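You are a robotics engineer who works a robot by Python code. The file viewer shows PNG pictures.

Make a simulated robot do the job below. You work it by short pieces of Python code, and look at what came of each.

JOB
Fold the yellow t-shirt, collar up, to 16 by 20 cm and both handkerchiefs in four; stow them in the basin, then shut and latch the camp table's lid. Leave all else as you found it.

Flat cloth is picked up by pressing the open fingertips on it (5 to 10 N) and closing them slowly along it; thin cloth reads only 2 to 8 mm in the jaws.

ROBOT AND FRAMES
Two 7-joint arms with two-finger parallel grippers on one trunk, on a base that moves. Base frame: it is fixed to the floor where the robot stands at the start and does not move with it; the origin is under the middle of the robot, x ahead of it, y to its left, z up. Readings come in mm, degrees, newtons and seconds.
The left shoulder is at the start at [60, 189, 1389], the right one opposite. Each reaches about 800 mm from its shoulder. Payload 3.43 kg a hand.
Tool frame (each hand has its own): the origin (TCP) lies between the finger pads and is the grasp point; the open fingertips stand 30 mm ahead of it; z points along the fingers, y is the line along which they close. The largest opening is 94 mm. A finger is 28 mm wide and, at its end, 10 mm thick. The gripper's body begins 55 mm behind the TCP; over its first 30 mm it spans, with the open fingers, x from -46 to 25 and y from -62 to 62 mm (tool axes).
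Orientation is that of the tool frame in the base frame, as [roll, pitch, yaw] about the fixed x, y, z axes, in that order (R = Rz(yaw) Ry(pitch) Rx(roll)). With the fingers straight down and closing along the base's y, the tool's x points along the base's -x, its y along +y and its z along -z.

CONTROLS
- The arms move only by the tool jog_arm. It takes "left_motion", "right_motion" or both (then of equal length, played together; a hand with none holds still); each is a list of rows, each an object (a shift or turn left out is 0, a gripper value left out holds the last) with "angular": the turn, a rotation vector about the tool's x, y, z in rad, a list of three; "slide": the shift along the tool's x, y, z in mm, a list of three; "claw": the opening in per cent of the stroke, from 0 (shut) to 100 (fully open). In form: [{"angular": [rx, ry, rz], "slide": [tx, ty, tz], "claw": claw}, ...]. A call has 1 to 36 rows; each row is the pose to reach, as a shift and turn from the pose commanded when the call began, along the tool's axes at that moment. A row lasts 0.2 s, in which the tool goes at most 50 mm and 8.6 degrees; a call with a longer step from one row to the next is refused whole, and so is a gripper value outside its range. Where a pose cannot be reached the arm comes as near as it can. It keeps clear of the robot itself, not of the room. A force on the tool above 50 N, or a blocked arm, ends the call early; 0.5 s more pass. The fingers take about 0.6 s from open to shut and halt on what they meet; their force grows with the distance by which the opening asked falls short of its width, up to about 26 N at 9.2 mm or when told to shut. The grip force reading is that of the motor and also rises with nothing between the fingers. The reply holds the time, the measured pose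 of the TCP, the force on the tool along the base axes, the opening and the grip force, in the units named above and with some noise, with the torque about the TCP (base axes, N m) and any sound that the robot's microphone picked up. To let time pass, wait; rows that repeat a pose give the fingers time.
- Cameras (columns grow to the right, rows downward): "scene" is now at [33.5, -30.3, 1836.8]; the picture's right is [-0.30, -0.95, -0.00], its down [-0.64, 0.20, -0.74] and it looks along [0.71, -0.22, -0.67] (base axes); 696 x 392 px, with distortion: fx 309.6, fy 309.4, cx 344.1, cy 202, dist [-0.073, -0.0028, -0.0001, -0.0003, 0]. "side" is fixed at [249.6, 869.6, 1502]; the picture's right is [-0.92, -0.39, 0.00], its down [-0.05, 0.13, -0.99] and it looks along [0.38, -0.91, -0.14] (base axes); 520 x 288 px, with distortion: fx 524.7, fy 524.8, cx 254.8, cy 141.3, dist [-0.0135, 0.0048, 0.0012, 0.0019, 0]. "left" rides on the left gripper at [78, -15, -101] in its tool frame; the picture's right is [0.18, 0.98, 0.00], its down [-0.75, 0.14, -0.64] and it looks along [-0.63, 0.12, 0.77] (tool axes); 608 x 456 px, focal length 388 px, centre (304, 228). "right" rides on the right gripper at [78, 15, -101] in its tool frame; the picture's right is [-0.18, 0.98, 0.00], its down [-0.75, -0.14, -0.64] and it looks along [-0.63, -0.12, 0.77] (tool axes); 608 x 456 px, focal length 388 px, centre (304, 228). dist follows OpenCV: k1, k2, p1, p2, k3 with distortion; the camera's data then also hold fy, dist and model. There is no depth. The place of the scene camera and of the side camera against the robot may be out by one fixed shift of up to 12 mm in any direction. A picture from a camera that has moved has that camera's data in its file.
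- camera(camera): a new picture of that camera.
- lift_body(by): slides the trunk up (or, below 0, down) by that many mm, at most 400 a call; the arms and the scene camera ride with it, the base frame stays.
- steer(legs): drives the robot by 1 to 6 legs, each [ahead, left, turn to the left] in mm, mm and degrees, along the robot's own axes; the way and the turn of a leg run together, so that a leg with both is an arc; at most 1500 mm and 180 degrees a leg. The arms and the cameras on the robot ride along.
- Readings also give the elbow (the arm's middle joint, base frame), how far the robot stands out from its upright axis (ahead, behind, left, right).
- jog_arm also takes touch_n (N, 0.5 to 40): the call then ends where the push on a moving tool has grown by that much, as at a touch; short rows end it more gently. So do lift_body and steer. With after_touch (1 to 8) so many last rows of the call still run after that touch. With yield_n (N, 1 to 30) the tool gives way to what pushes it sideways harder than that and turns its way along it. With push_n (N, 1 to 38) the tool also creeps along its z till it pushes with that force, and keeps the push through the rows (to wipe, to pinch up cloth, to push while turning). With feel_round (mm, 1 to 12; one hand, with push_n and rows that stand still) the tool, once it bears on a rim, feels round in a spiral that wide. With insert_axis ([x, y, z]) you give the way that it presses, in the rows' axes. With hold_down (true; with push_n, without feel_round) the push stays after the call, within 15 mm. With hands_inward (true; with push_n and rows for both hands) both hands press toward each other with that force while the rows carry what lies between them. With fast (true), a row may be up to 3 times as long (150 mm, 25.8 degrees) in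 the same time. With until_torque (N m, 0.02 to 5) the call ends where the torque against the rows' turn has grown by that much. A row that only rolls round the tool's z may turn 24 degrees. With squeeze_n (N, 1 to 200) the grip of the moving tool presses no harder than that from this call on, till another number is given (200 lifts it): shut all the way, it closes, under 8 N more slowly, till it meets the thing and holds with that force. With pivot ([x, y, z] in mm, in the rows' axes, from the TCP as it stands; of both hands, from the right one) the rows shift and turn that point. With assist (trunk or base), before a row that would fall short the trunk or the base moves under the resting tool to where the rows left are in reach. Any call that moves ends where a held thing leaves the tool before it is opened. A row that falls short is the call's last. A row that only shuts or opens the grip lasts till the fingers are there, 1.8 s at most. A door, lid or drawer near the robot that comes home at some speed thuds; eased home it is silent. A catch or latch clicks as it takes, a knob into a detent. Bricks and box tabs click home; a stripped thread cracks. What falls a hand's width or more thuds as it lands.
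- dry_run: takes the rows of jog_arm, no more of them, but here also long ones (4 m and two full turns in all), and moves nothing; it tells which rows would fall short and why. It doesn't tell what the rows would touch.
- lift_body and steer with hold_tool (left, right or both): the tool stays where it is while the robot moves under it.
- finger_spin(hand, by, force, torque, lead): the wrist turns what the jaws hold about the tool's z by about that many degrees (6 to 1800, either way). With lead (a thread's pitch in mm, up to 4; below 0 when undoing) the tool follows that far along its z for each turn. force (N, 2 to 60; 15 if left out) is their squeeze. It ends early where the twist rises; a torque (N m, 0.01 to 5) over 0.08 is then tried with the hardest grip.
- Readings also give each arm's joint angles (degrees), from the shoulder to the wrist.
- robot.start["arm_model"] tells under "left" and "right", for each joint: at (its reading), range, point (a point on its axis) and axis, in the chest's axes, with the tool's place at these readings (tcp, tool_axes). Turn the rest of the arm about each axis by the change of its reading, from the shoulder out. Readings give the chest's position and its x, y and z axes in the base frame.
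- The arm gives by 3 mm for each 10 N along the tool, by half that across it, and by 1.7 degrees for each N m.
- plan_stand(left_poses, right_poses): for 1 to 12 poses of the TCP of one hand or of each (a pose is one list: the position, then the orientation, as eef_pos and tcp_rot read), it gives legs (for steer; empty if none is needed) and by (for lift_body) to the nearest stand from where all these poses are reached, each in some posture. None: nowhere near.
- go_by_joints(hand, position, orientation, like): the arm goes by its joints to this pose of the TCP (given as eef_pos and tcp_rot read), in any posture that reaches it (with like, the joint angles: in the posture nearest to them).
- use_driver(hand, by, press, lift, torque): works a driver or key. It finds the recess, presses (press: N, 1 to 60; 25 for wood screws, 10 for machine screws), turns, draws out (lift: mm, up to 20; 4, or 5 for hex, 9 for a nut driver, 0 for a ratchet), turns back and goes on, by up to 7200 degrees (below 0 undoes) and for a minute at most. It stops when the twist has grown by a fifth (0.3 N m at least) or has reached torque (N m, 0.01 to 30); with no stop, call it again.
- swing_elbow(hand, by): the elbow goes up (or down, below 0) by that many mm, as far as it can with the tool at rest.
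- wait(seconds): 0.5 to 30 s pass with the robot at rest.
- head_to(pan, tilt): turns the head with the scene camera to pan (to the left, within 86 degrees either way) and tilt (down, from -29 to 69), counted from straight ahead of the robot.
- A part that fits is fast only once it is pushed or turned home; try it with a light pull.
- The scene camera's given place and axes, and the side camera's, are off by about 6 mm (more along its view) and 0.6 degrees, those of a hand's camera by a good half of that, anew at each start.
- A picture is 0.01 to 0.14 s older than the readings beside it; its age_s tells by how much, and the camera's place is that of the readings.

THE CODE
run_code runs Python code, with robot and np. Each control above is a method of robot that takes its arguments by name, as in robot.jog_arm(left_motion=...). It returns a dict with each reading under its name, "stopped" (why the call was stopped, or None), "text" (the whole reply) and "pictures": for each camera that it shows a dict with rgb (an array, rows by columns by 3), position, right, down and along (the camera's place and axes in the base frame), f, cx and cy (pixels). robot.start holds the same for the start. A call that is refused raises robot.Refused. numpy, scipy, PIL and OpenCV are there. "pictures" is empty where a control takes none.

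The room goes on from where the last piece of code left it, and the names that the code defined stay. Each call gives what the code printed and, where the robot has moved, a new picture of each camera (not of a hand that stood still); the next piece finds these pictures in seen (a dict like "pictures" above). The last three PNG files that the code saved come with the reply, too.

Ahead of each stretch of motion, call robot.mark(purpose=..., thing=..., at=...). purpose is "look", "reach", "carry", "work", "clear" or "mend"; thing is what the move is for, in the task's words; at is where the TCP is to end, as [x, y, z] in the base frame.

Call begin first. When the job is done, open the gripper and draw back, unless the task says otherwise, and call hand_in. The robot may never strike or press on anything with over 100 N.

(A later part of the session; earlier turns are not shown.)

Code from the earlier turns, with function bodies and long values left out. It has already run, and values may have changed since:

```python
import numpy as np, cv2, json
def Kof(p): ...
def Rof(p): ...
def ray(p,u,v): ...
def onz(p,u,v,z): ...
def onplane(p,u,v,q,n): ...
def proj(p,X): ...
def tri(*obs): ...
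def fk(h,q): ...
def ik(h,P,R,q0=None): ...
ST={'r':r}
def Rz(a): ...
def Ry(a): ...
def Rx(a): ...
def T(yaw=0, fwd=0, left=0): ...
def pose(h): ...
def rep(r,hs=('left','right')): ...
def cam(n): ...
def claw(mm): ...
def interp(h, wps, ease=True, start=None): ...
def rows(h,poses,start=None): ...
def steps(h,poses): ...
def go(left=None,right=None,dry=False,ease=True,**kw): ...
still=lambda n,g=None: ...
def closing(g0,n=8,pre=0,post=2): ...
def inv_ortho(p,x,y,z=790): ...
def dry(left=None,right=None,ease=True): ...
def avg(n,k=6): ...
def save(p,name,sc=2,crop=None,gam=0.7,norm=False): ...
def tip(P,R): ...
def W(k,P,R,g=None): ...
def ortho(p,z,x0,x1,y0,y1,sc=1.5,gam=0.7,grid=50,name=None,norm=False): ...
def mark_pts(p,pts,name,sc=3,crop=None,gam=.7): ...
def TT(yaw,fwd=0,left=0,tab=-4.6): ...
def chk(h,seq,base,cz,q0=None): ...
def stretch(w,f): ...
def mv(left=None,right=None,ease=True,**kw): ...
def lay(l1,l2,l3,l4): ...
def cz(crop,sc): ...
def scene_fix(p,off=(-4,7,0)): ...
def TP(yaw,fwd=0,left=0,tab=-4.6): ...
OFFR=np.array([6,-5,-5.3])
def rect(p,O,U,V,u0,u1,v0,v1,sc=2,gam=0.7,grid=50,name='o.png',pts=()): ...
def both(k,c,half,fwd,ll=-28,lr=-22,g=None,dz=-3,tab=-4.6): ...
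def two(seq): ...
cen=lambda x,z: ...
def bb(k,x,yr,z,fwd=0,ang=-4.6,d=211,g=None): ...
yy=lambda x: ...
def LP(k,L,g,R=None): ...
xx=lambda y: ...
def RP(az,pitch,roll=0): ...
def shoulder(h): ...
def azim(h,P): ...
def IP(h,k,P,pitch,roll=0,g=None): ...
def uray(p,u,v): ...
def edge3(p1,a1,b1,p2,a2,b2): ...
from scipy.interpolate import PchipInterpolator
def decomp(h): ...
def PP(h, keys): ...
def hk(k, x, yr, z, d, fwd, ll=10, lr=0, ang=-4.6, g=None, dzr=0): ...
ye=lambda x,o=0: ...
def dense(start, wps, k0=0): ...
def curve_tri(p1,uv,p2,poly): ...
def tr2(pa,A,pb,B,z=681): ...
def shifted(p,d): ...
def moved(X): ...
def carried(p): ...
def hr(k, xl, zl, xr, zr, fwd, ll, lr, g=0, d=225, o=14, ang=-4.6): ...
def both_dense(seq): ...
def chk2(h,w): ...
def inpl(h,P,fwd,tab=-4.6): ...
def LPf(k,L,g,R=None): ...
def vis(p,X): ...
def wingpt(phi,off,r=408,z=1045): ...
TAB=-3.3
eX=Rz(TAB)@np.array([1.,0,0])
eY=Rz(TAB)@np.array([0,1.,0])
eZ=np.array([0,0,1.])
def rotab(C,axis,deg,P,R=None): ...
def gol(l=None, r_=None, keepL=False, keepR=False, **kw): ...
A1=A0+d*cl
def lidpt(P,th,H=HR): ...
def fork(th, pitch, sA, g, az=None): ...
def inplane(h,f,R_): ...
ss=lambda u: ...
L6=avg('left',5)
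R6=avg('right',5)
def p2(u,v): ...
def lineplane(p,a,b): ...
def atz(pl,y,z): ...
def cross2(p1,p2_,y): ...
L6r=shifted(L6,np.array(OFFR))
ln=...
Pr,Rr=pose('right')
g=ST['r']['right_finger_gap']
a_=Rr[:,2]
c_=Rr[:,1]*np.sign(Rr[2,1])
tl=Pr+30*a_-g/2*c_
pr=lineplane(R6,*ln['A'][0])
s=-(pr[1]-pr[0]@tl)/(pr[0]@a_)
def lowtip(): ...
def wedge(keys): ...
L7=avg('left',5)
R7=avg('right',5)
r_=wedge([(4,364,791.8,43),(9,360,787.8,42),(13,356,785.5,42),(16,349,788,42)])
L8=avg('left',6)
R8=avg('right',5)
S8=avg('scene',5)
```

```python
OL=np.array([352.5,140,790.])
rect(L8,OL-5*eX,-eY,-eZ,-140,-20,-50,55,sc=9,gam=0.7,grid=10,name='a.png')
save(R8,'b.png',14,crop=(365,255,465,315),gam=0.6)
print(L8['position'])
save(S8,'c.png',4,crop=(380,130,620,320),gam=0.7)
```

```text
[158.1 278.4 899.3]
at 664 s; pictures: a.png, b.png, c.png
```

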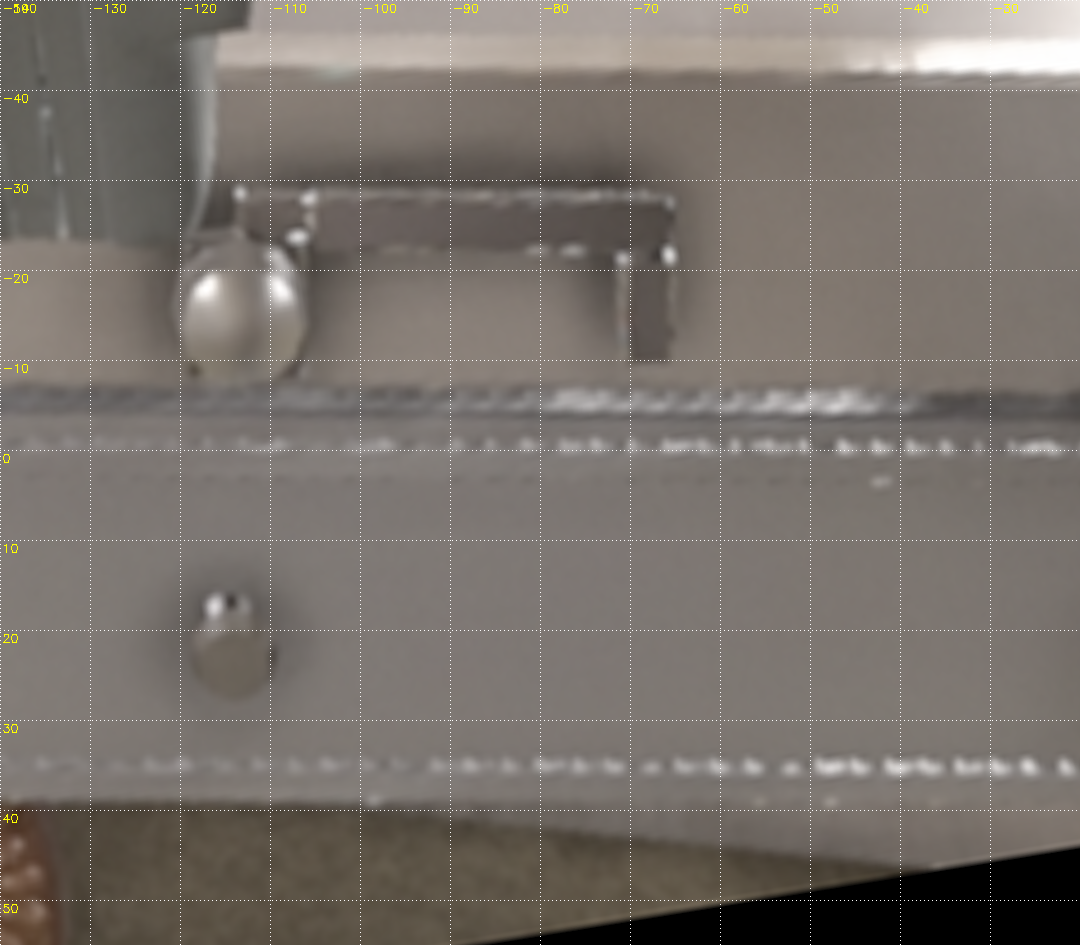

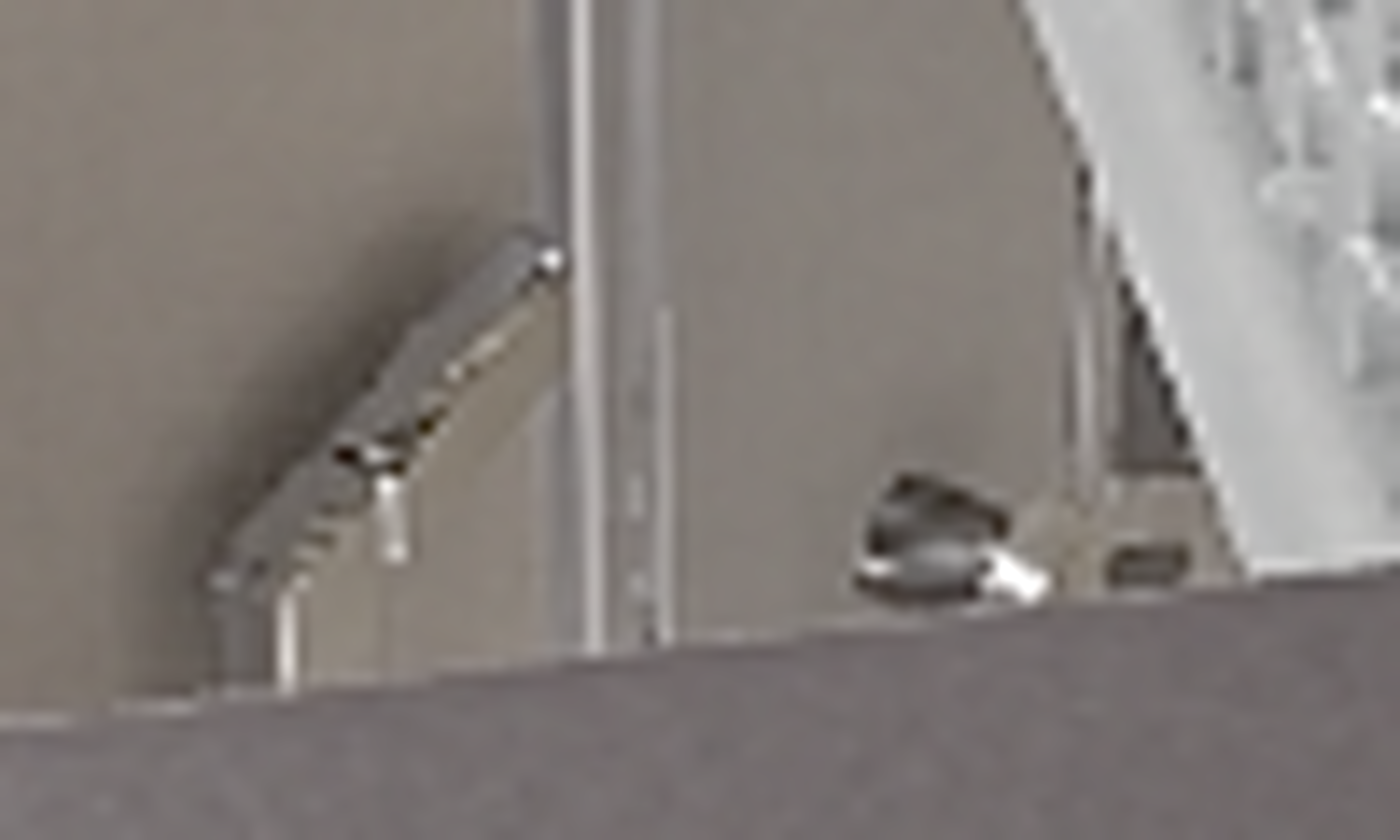

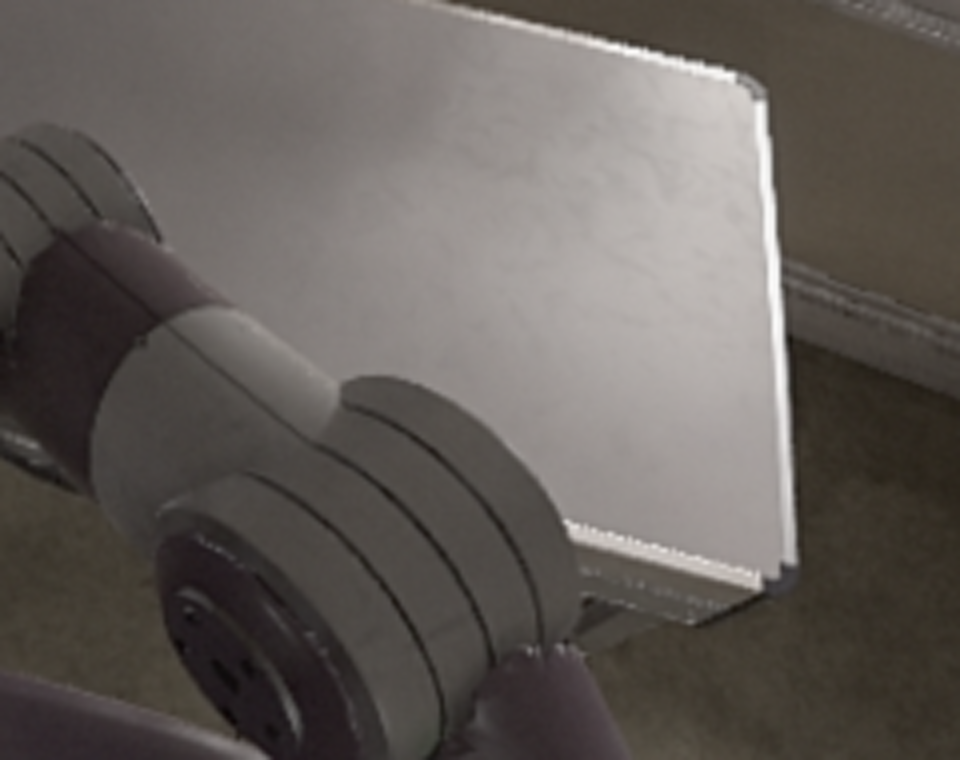

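```python
L8r=shifted(L8,np.array(OFFR))
def cc(x0,y0,sc): return lambda u,v:(x0+(u+.5)/sc-.5,y0+(v+.5)/sc-.5)
cl_=cc(0,0,4); cr=cc(365,255,14)
OR_=np.array([358,135,787.])
for nm,a,b in [('toe tip',(770,396),(550,258)),('bar top corner',(747,517),(290,590)),('toe/bar',(756,478),(388,480)),('stud head',(1155,222),(1040,575))]:
    X,e=tri((L8r,*cl_(*a)),(R8,*cr(*b))); print(nm,X,e,'off face',round((OR_-X)@eX,1))
def lp(p,f,a,b):
    o=np.array(p['position'],float); d1=uray(p,*f(*a)); d2=uray(p,*f(*b)); n=np.cross(d1,d2); n/=np.linalg.norm(n); return n,n@o
cr5=cc(380,40,5)
for nm,a,b in [('lid bottom',((400,322),(1300,445)),((88,0),(112,1150))),('bead',((410,281),(1300,400)),((143,0),(150,1150))),]:
    pl=lp(L8r,cl_,*a); pr=lp(R8,cr5,*b); x,z=cross2(pl,pr,200); print(nm,round(x,1),round(z,1),'off face',round((OR_-np.array([x,200,z]))@eX,1))
# lid's top edge
pl=lp(L8r,cl_,(70,522),(1100,665)); pr=lp(R8,cc(0,0,1),(313,0),(360,305)); x,z=cross2(pl,pr,200); print('lid top',round(x,1),round(z,1),'off',round((OR_-np.array([x,200,z]))@eX,1))
P,R=pose('left'); f=P+30*R[:,2]
mark_pts(L8,[f+14*R[:,0],f,f-14*R[:,0],f+14*R[:,0]+10*R[:,1],f+14*R[:,0]-10*R[:,1]],'a.png',sc=5,crop=(230,100,400,300))
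```

```text
toe tip [357.5 201.8 796.2] [1.4, 1.4] off face 4.4
bar top corner [357.  201.6 813.7] [1.1, 1.1] off face 4.9
toe/bar [357.  201.9 807.9] [1.0, 1.0] off face 4.9
stud head [357.3 250.2 764.3] [1.1, 1.1] off face 7.3
lid bottom 365.4 787.2 off face -3.7
bead 364.6 781.0 off face -2.8
lid top 366.0 823.0 off -4.2
at 664 s; pictures: a.png
```

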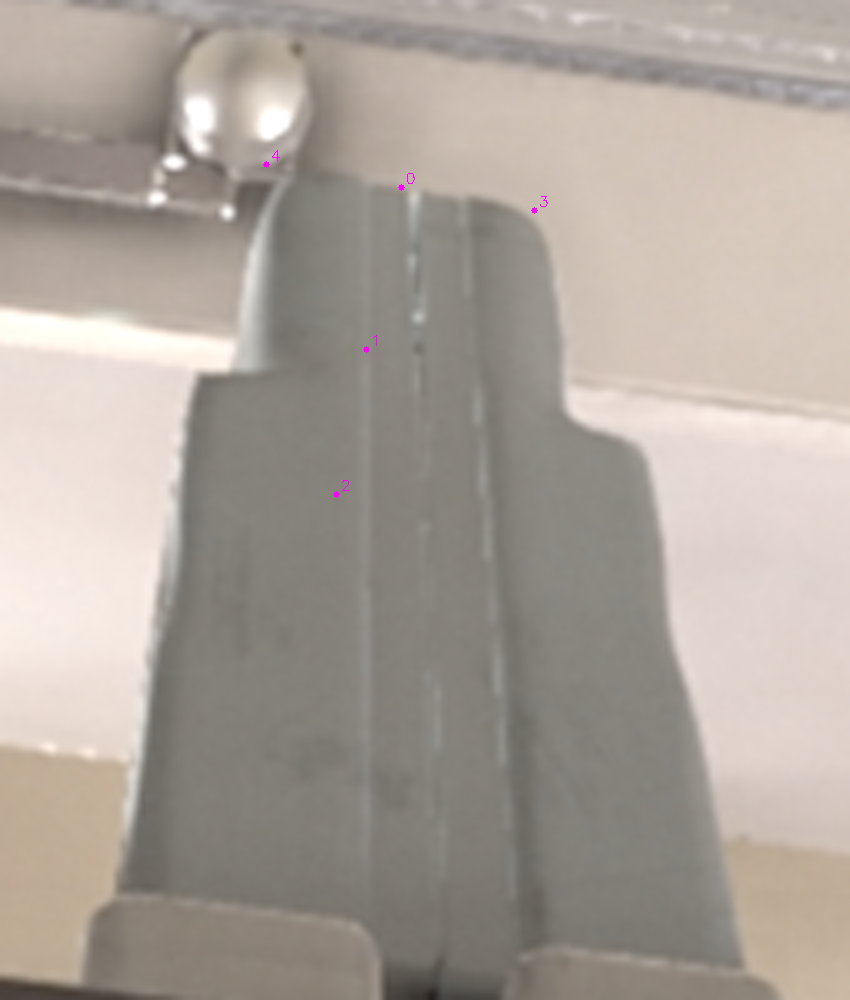

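```python
PIT=35
RL=RP(TAB,PIT,0)
def nose2tip(N,R_): return np.array(N,float)+14*R_[:,0]
PVL=np.array([362.2,253.0,808.])   # pivot on the lid's face, left hand's frame
def facept(PV,sg,u,w,d): return PV-sg*u*eY+w*eZ-d*eX
P,R=pose('left'); Pr,Rr=pose('right'); fr=Pr+30*Rr[:,2]
n=18
NL=facept(PVL,1,41,27,9)
l=dense((P+30*R[:,2],R,0),[(5,P+30*R[:,2],R,0),(n,nose2tip(NL,RL),RL,0)])
r_=dense((fr,Rr,85.6),[(3,fr+np.array([-26,-14,22.]),Rr,80),(10,np.array([312,-20,862.]),RP(TAB,39,-45),30),(n,np.array([288,-205,845.]),RP(TAB+3,38,0),0)])
print(chk2('right',r_)[::3],chk2('left',l)[::3])
robot.mark(purpose='reach',thing="latches of the camp table's lid",at=[float(v) for v in l[-1][1]])
r=gol(l,r_)
L9=avg('left',6);R9=avg('right',6);S9=avg('scene',4)
save(L9,'a.png',3,crop=(100,0,520,300),gam=0.7);save(R9,'b.png',3,crop=(100,0,520,300),gam=0.7)
```

```text
[(0, 0, -40, 53, -93), (0, 0, -43, 50, -80), (0, 0, -48, 39, -54), (0, 0, -56, 24, -32), (0, 0, -64, 5, -25), (0, 0, -62, -15, -22)] [(0, 0, -56, -14, -6), (0, 0, -56, -14, -6), (0, 0, -55, -11, -5), (0, 0, -52, -6, -2), (0, 0, -49, 1, 0), (0, 0, -45, 5, 1)]
t 667.6 stopped None base [-70.1, 75.9, -0.3] chestz 1243.4
  left [322.9, 212.9, 851.8] [-179.8, 34.9, 176.8] F [0.2, 0.7, 0.2] gap 0.0 0.1 q [-12.2, 32.6, 76.4, 80.0, 7.2, -43.9, 2.3]
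  right [270.8, -206.9, 868.0] [179.9, 38.0, 179.9] F [0.3, 0.0, 0.6] gap 0.0 0.1 q [32.3, 43.7, 58.4, 102.0, -22.6, -59.6, -14.6]
  >> left joints allow a turn about the tool's z of: [170.0, -170.0]
  >> right joints allow a turn about the tool's z of: [190.0, -160.0]
  >> stops so far: 1, the hardest at 53 N
at 668 s; pictures: scene, right, left, side, a.png, b.png
```

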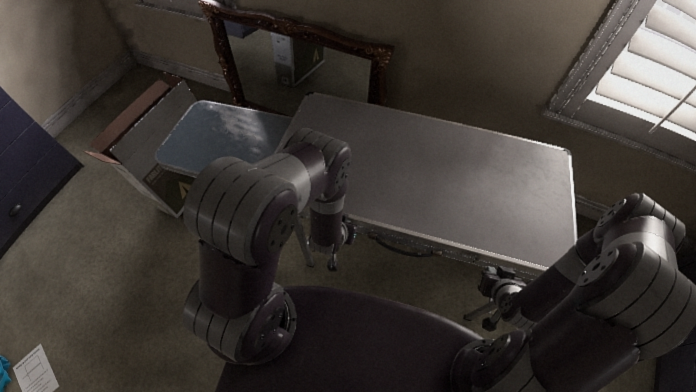

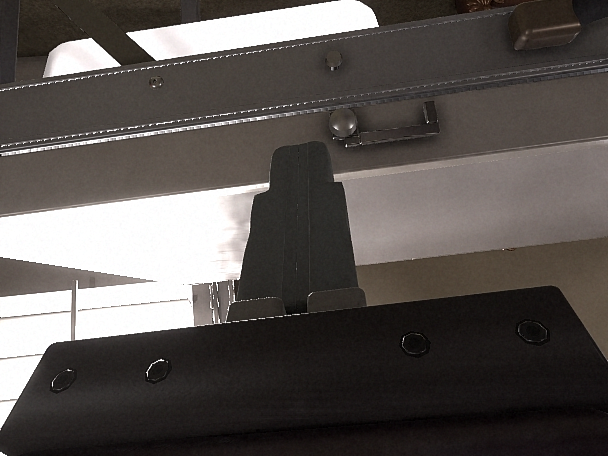

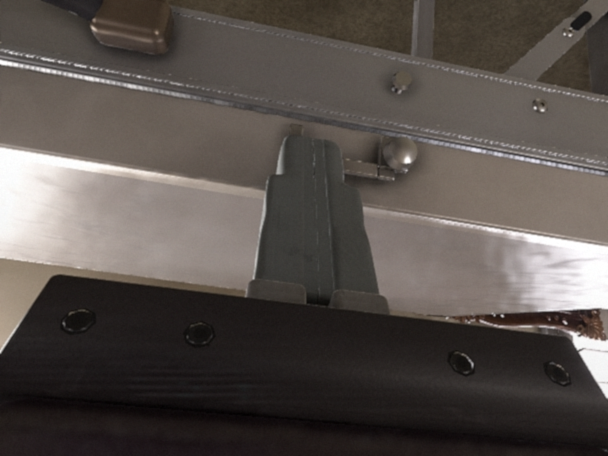

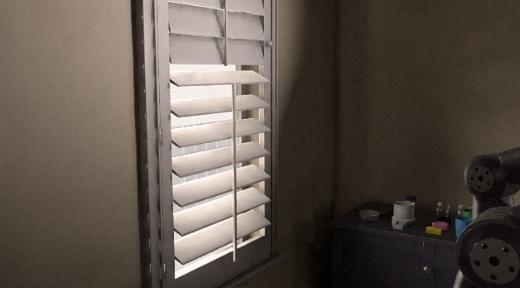

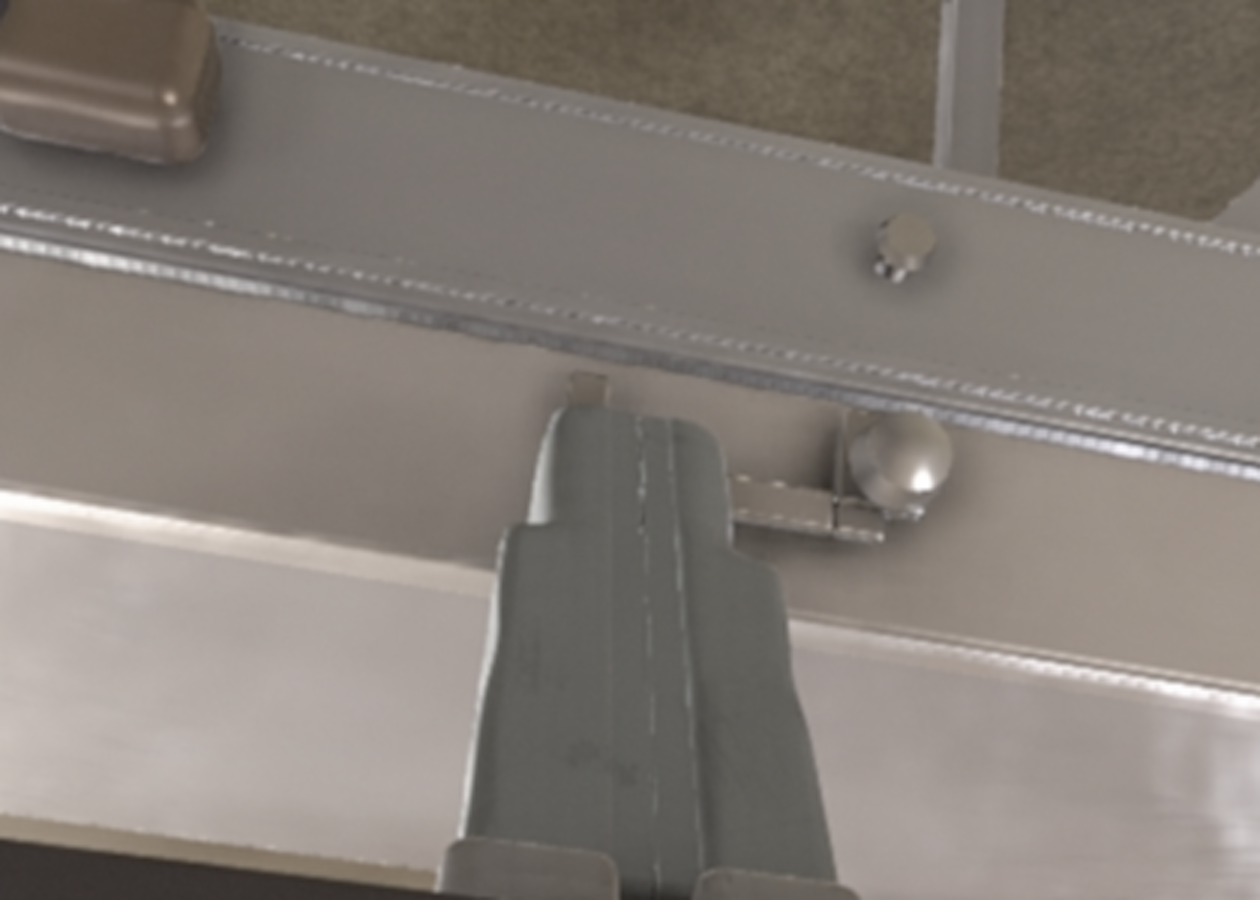

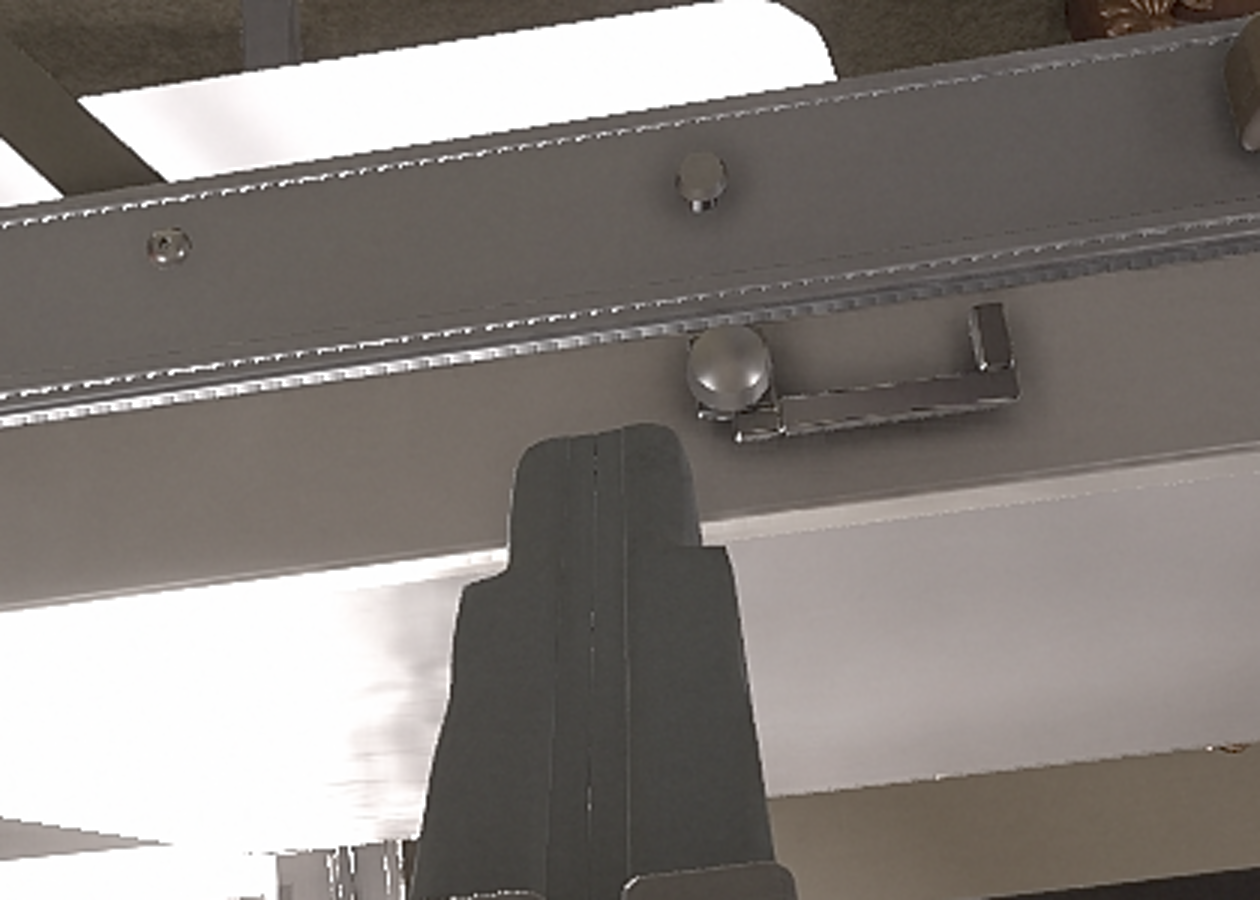

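```python
c9=cc(100,0,3); c8b=cc(300,20,4)
for nm,a,b in [('toe end mid',cl_(786,396),c9(589,374)),('bar near corner',cl_(1101,570),c9(880,538)),('knob',cl_(1114,479),c9(901,461)),('stud head',cl_(1155,222),c9(906,237)),('rivet',c8b(474,206),(539.7,105.5)),('mount corner',cl_(322,118),c9(170,97))]:
    X,e=tri((L8,*a),(L9,*b)); d=X-PVL; print(nm,X,e,'u,w,d',np.round([-d@eY,d[2],-d@eX],1))
P,R=pose('left'); N=P+30*R[:,2]-14*R[:,0]; d=N-PVL; print('nose',np.round([-d@eY,d[2],-d@eX],1))
PVR=np.array([342.,-195,803.])
rect(R9,PVR-8.5*eX,-eY,-eZ,-90,30,-35,65,sc=9,gam=0.6,grid=10,name='a.png')
rect(L9,PVL-8.5*eX,-eY,-eZ,-30,90,-35,65,sc=9,gam=0.6,grid=10,name='b.png')
```

```text
toe end mid [355.  207.2 798.6] [0.7, 0.7] u,w,d [46.2 -9.4  4.5]
bar near corner [357.  253.1 817.9] [0.4, 0.4] u,w,d [0.2 9.9 5.2]
knob [351.4 254.  807.5] [0.7, 0.7] u,w,d [-0.3 -0.5 10.9]
stud head [355.3 254.4 766.4] [0.6, 0.6] u,w,d [ -1.  -41.6   7. ]
rivet [363.3 329.5 763. ] [0.8, 0.8] u,w,d [-76.5 -45.    3.3]
mount corner [343.3 143.1 771.6] [0.6, 0.6] u,w,d [110.8 -36.4  12.5]
nose [42.4 27.2  8.3]
at 668 s; pictures: a.png, b.png
```

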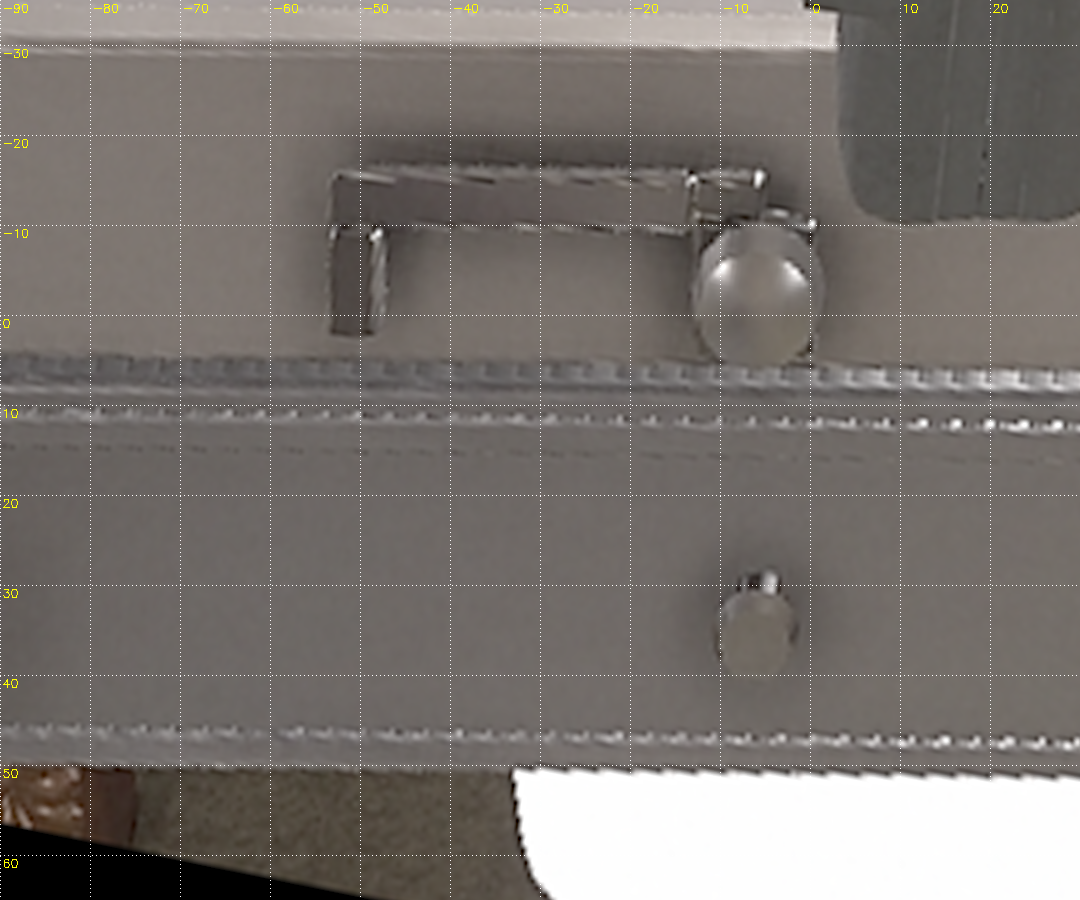

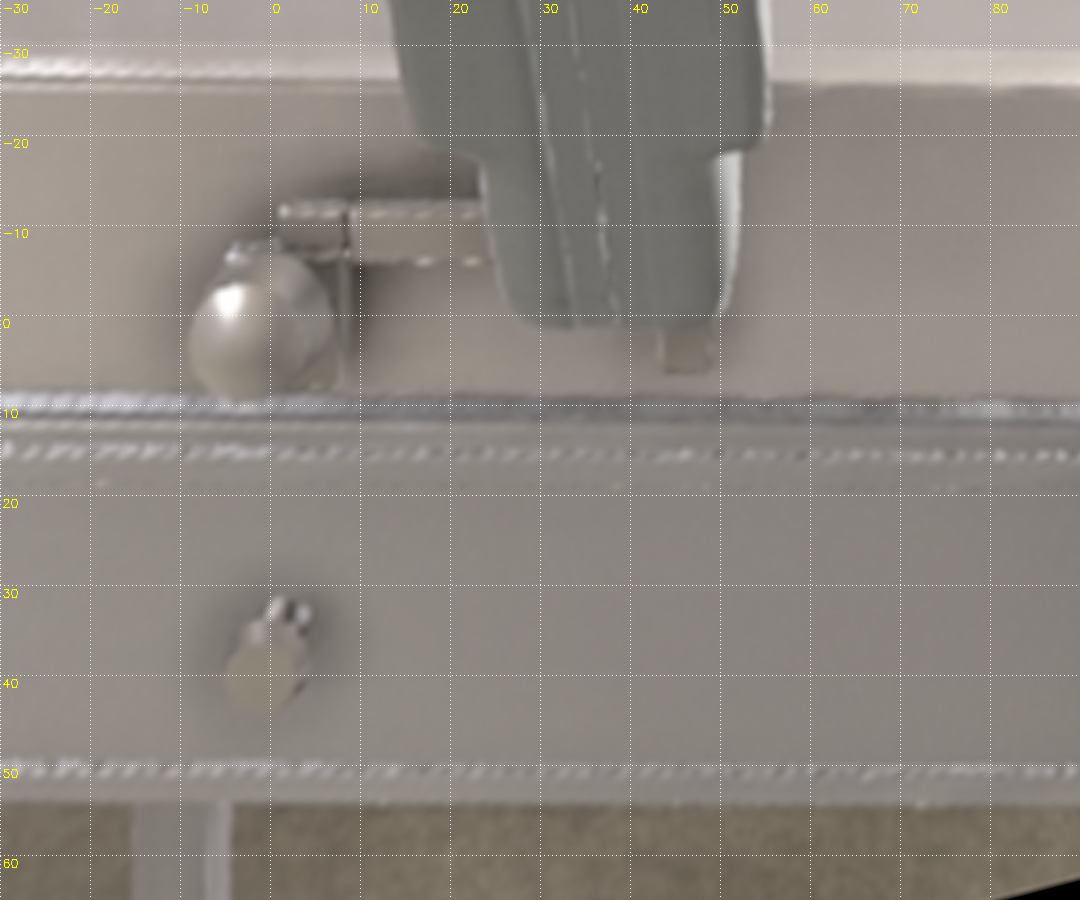

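```python
def uwd(h,PV,sg):
    P,R=pose(h); d=P+30*R[:,2]-14*R[:,0]-PV; return np.array([-sg*(d@eY),d[2],-(d@eX)])
def fpath(h,PV,sg,keys,R_=None,smooth=True):
    P,R=pose(h); R_=R if R_ is None else R_
    ks=[0]+[k[0] for k in keys]; V=np.array([uwd(h,PV,sg)]+[k[1:] for k in keys],float)
    I=PchipInterpolator(ks,V) if smooth else (lambda k: np.array([np.interp(k,ks,V[:,j]) for j in range(3)]))
    return [W(k,nose2tip(facept(PV,sg,*I(k)),R_),R_,None) for k in range(1,ks[-1]+1)]
l=fpath('left',PVL,1,[(3,42,16,5.5),(5,42,14.8,3.5),(17,42,14.5,-8.5)])
robot.mark(purpose='reach',thing="left latch of the camp table's lid",at=[float(v) for v in tip(nose2tip(facept(PVL,1,42,14.5,-1),RL),RL)])
r=gol(l,None,touch_n=2.5)
print(uwd('left',PVL,1))
L10=avg('left',4); save(L10,'a.png',4,crop=(200,40,460,260))
```

```text
t 670.9 stopped stopped in row 14 (left hand): the force on the tool changed by as much as was asked; the commanded pose now lies on the row's line, as far along as the tool got base [-70.1, 75.9, -0.3] chestz 1243.4
  left [333.2, 213.6, 839.8] [-179.7, 34.8, 176.8] F [-1.1, 1.0, -0.1] gap 0.0 0.0 q [-11.5, 36.4, 75.1, 76.3, 6.7, -42.6, 2.0]
  >> left joints allow a turn about the tool's z of: [170.0, -170.0]
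  >> stops so far: 1, the hardest at 53 N
  >> stopped in row 14 (left hand): the force on the tool changed by as much as was asked; the commanded pose now lies on the row's line, as far along as the tool got
[41.1 15.2 -1.9]
at 671 s; pictures: scene, left, side, a.png
```

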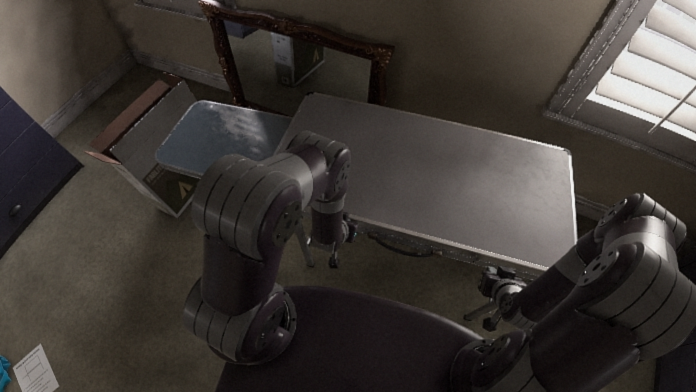

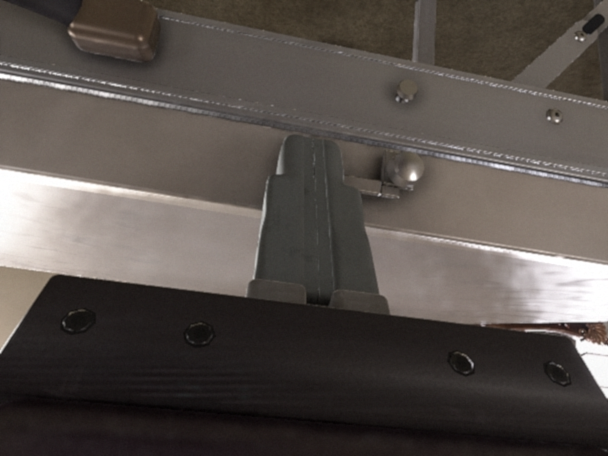

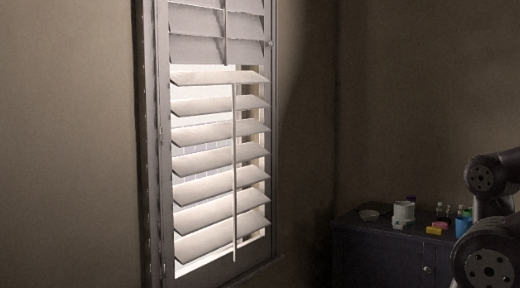

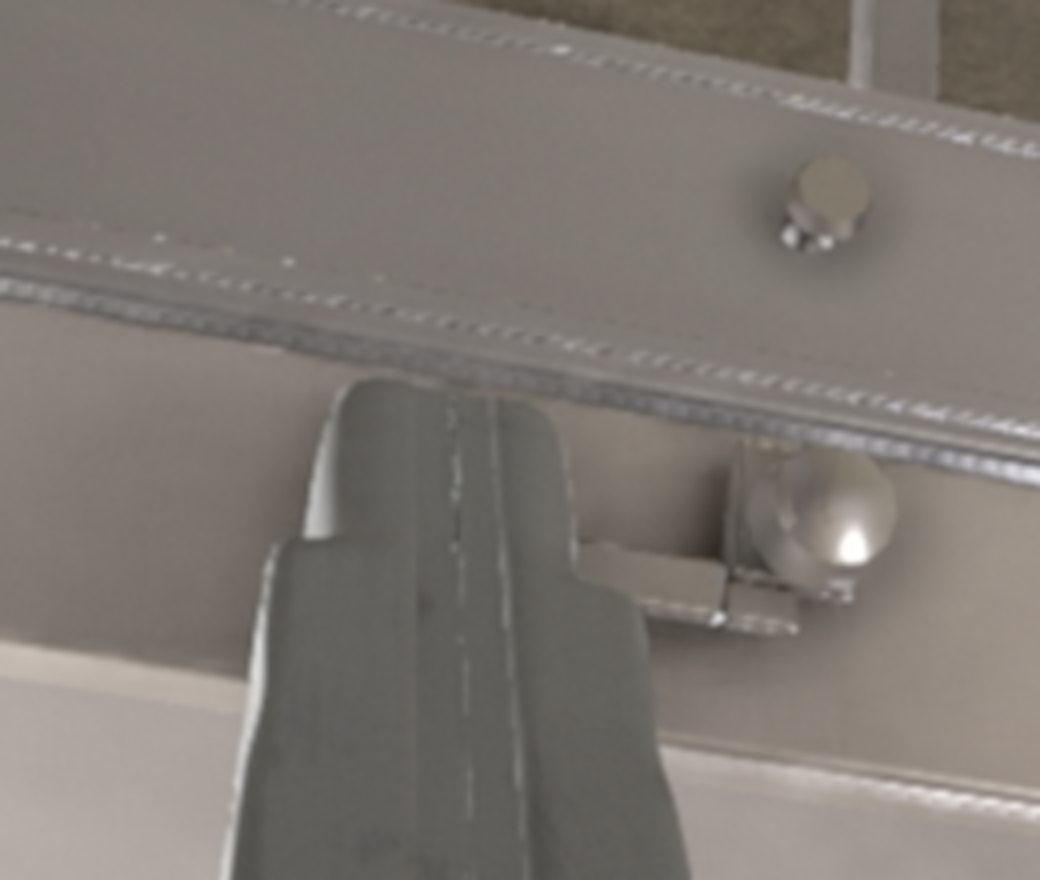

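```python
def swing(d0):
    return [(2,42,11,d0),(6,43.5,-5.3,d0+.4),(10,36.7,-23.5,d0+.7),(13,27.5,-32.5,d0+.7),(16,22.5,-34.8,d0+.7),(20,17.5,-35.5,d0+.7)]
l=fpath('left',PVL,1,swing(-0.6))
robot.mark(purpose='work',thing="left latch of the camp table's lid",at=[float(v) for v in l[-1][1]])
r=gol(l,None,touch_n=10)
print(uwd('left',PVL,1))
L11=avg('left',4); save(L11,'a.png',4,crop=(200,60,460,300))
```

```text
t 675.2 stopped None base [-70.1, 75.8, -0.3] chestz 1243.3
  left [332.7, 234.8, 789.0] [-179.6, 34.8, 176.6] F [0.0, -4.6, -1.2] gap 0.0 0.1 q [-5.8, 49.5, 74.0, 66.2, 1.4, -44.6, 1.1]
  >> left joints allow a turn about the tool's z of: [170.0, -170.0]
  >> stops so far: 1, the hardest at 53 N
[ 20.1 -35.6  -0.2]
at 675 s; pictures: scene, left, side, a.png
```

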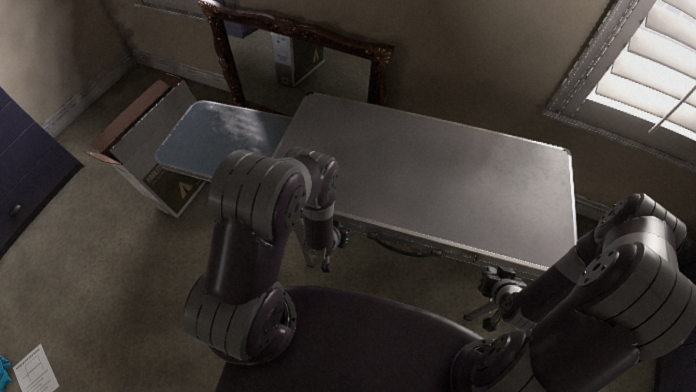

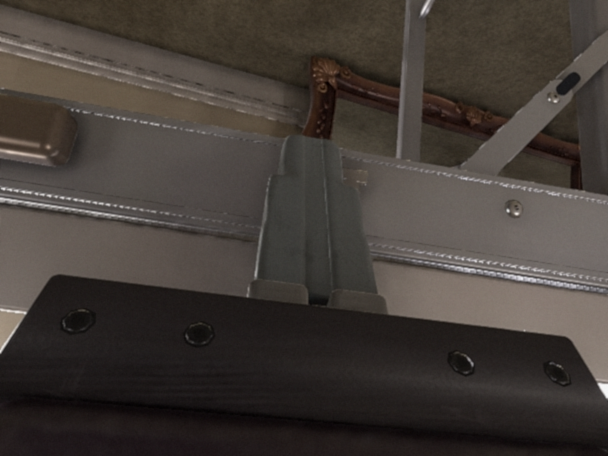

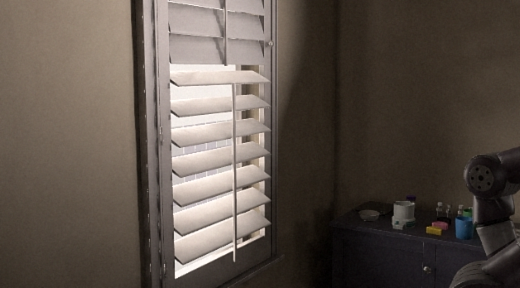

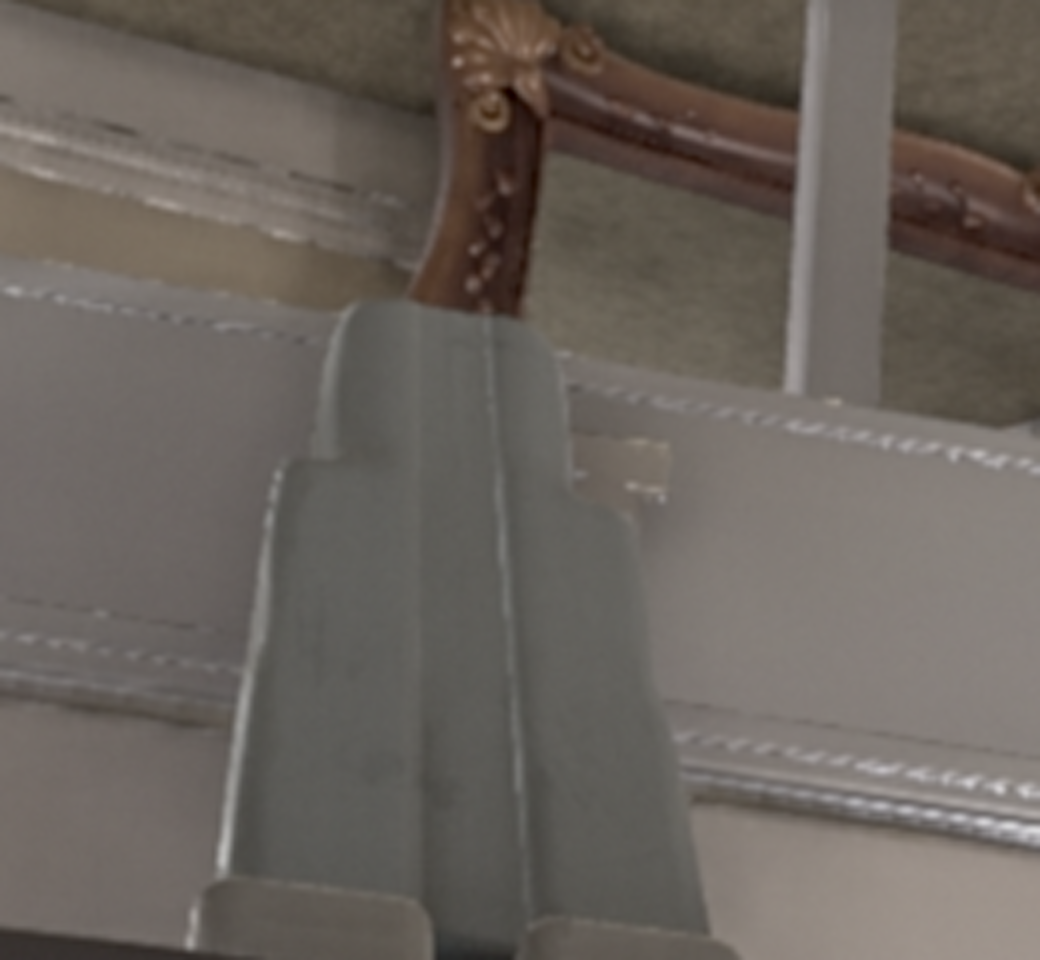

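```python
print(r['text'][-400:])
stud=facept(PVL,1,-1,-41.6,7)
rect(L11,PVL-4.8*eX,-eY,-eZ,-40,50,0,70,sc=12,gam=0.8,grid=10,name='a.png',pts=[stud])
rect(L10,PVL-4.8*eX,-eY,-eZ,-40,50,-20,60,sc=12,gam=0.8,grid=10,name='b.png',pts=[stud])
```

```text
.0, -249.0, 1292.0]
left joints allow a turn about the tool's z of: [170.0, -170.0]
trunk travel left (down, up): [-816.0, 174.0]
robot x, y, heading: [-70.1, 75.8, -0.3]
stands out: [430.0, 260.0, 260.0, 400.0]
chest position: [-65.6, 77.2, 1243.3]
chest axes: [[1.0, -0.0024, -0.0014], [0.0024, 1.0, 0.0013], [0.0014, -0.0013, 1.0]]
head pan, tilt: [15.0, 60.0]
stops so far: 1, the hardest at 53 N
at 675 s; pictures: a.png, b.png
```

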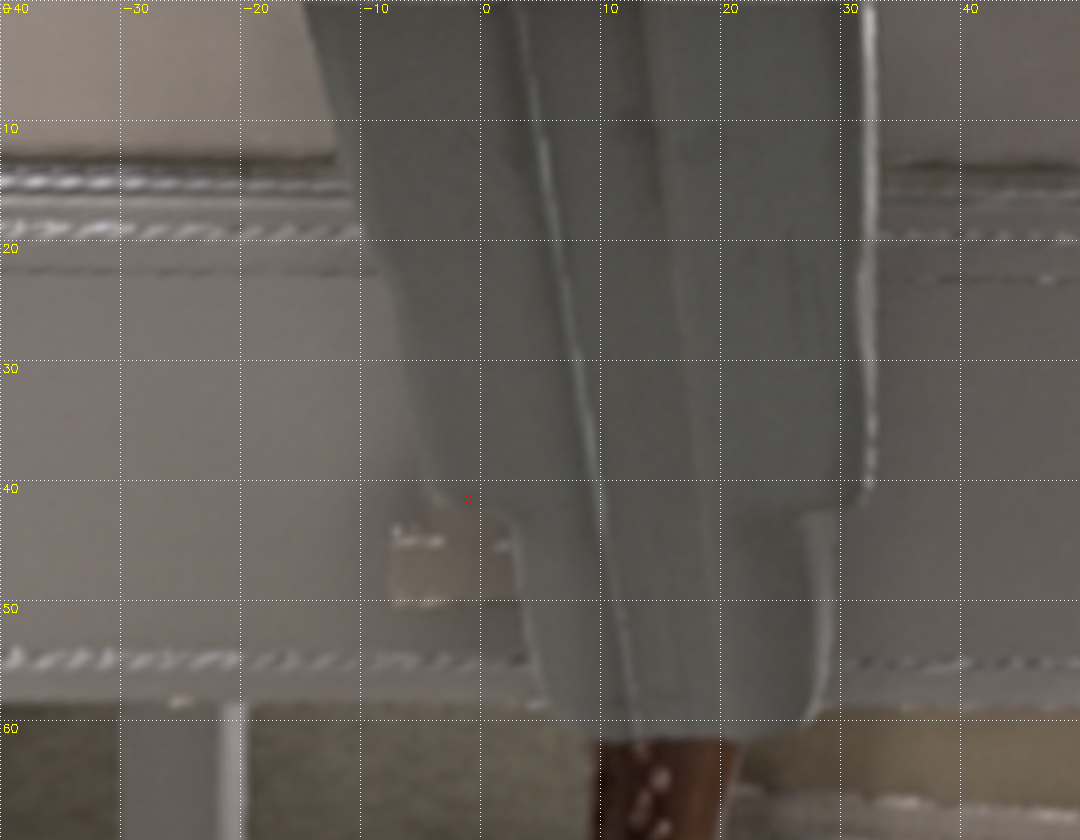

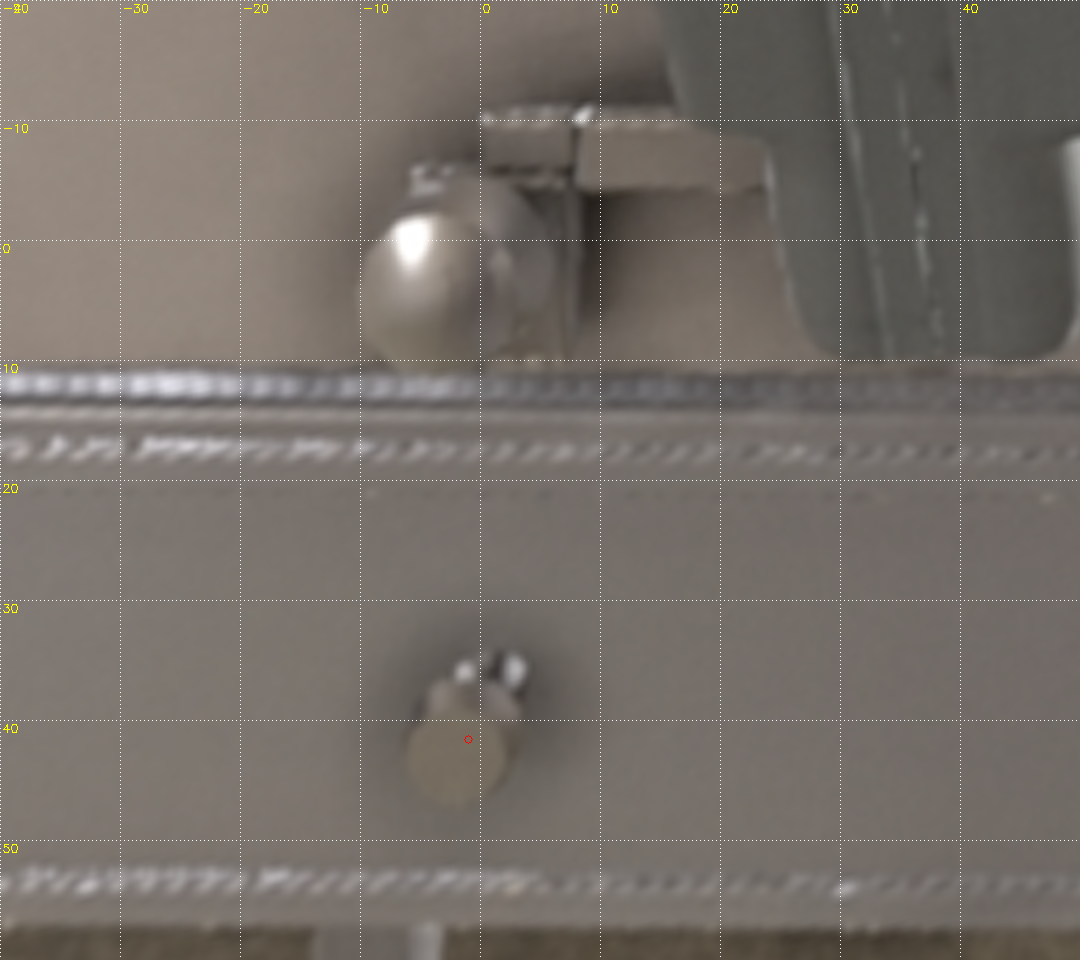

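```python
PVR=np.array([342.5,-189.3,807.])
P,R=pose('left'); Pr,Rr=pose('right'); u0=uwd('left',PVL,1)
ft=lambda u,w,d: nose2tip(facept(PVL,1,u,w,d),R)
n=18
l=dense((P+30*R[:,2],R,0),[(2,ft(u0[0]-2.5,u0[1],u0[2]),R,0),(3,ft(u0[0]-2.5,u0[1],u0[2]),R,0),(5,ft(u0[0]+6,u0[1],u0[2]+2),R,0),(8,ft(u0[0]+7,u0[1]+10,26),R,0),(n,np.array([280,268,845.]),RP(-5,40,0),70)])
NR=facept(PVR,-1,41,27,10)
r_=dense((Pr+30*Rr[:,2],Rr,0),[(6,Pr+30*Rr[:,2],Rr,0),(n,nose2tip(NR,RL),RL,0)])
print(chk2('right',r_)[::3],chk2('left',l)[::3])
robot.mark(purpose='reach',thing="right latch of the camp table's lid",at=[float(v) for v in r_[-1][1]])
r=gol(l,r_)
L12=avg('left',6);R12=avg('right',6)
save(L12,'a.png',4,crop=(180,0,440,200),gam=0.7);save(R12,'b.png',3,crop=(100,0,520,300),gam=0.7)
rect(L12,PVL-4.8*eX,-eY,-eZ,-40,50,-25,60,sc=11,gam=0.8,grid=10,name='c.png')
```

```text
[(0, 0, -59, -22, -14), (0, 0, -59, -22, -14), (0, 0, -59, -21, -13), (0, 0, -59, -16, -10), (0, 0, -58, -10, -6), (0, 0, -56, -5, -3)] [(0, 0, -44, 1, 1), (0, 0, -44, 2, 1), (0, 0, -47, 3, 1), (0, 0, -51, 2, 1), (0, 0, -56, -2, -1), (0, 0, -60, -7, -4)]
t 679.2 stopped None base [-70.1, 75.9, -0.3] chestz 1243.5
  left [260.5, 271.2, 867.7] [-179.9, 40.0, 175.8] F [-0.1, 0.8, -0.1] gap 70.1 0.0 q [6.0, 27.9, 85.6, 88.8, -7.5, -62.2, -4.3]
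  right [306.1, -144.6, 850.8] [-179.8, 34.9, 176.6] F [0.5, -0.1, 0.2] gap 0.0 0.1 q [7.7, 46.4, 56.4, 98.3, -2.8, -56.0, -2.1]
  >> left joints allow a turn about the tool's z of: [160.0, -170.0]
  >> right joints allow a turn about the tool's z of: [170.0, -170.0]
  >> stops so far: 1, the hardest at 53 N
at 679 s; pictures: scene, right, left, side, a.png, b.png, c.png
```

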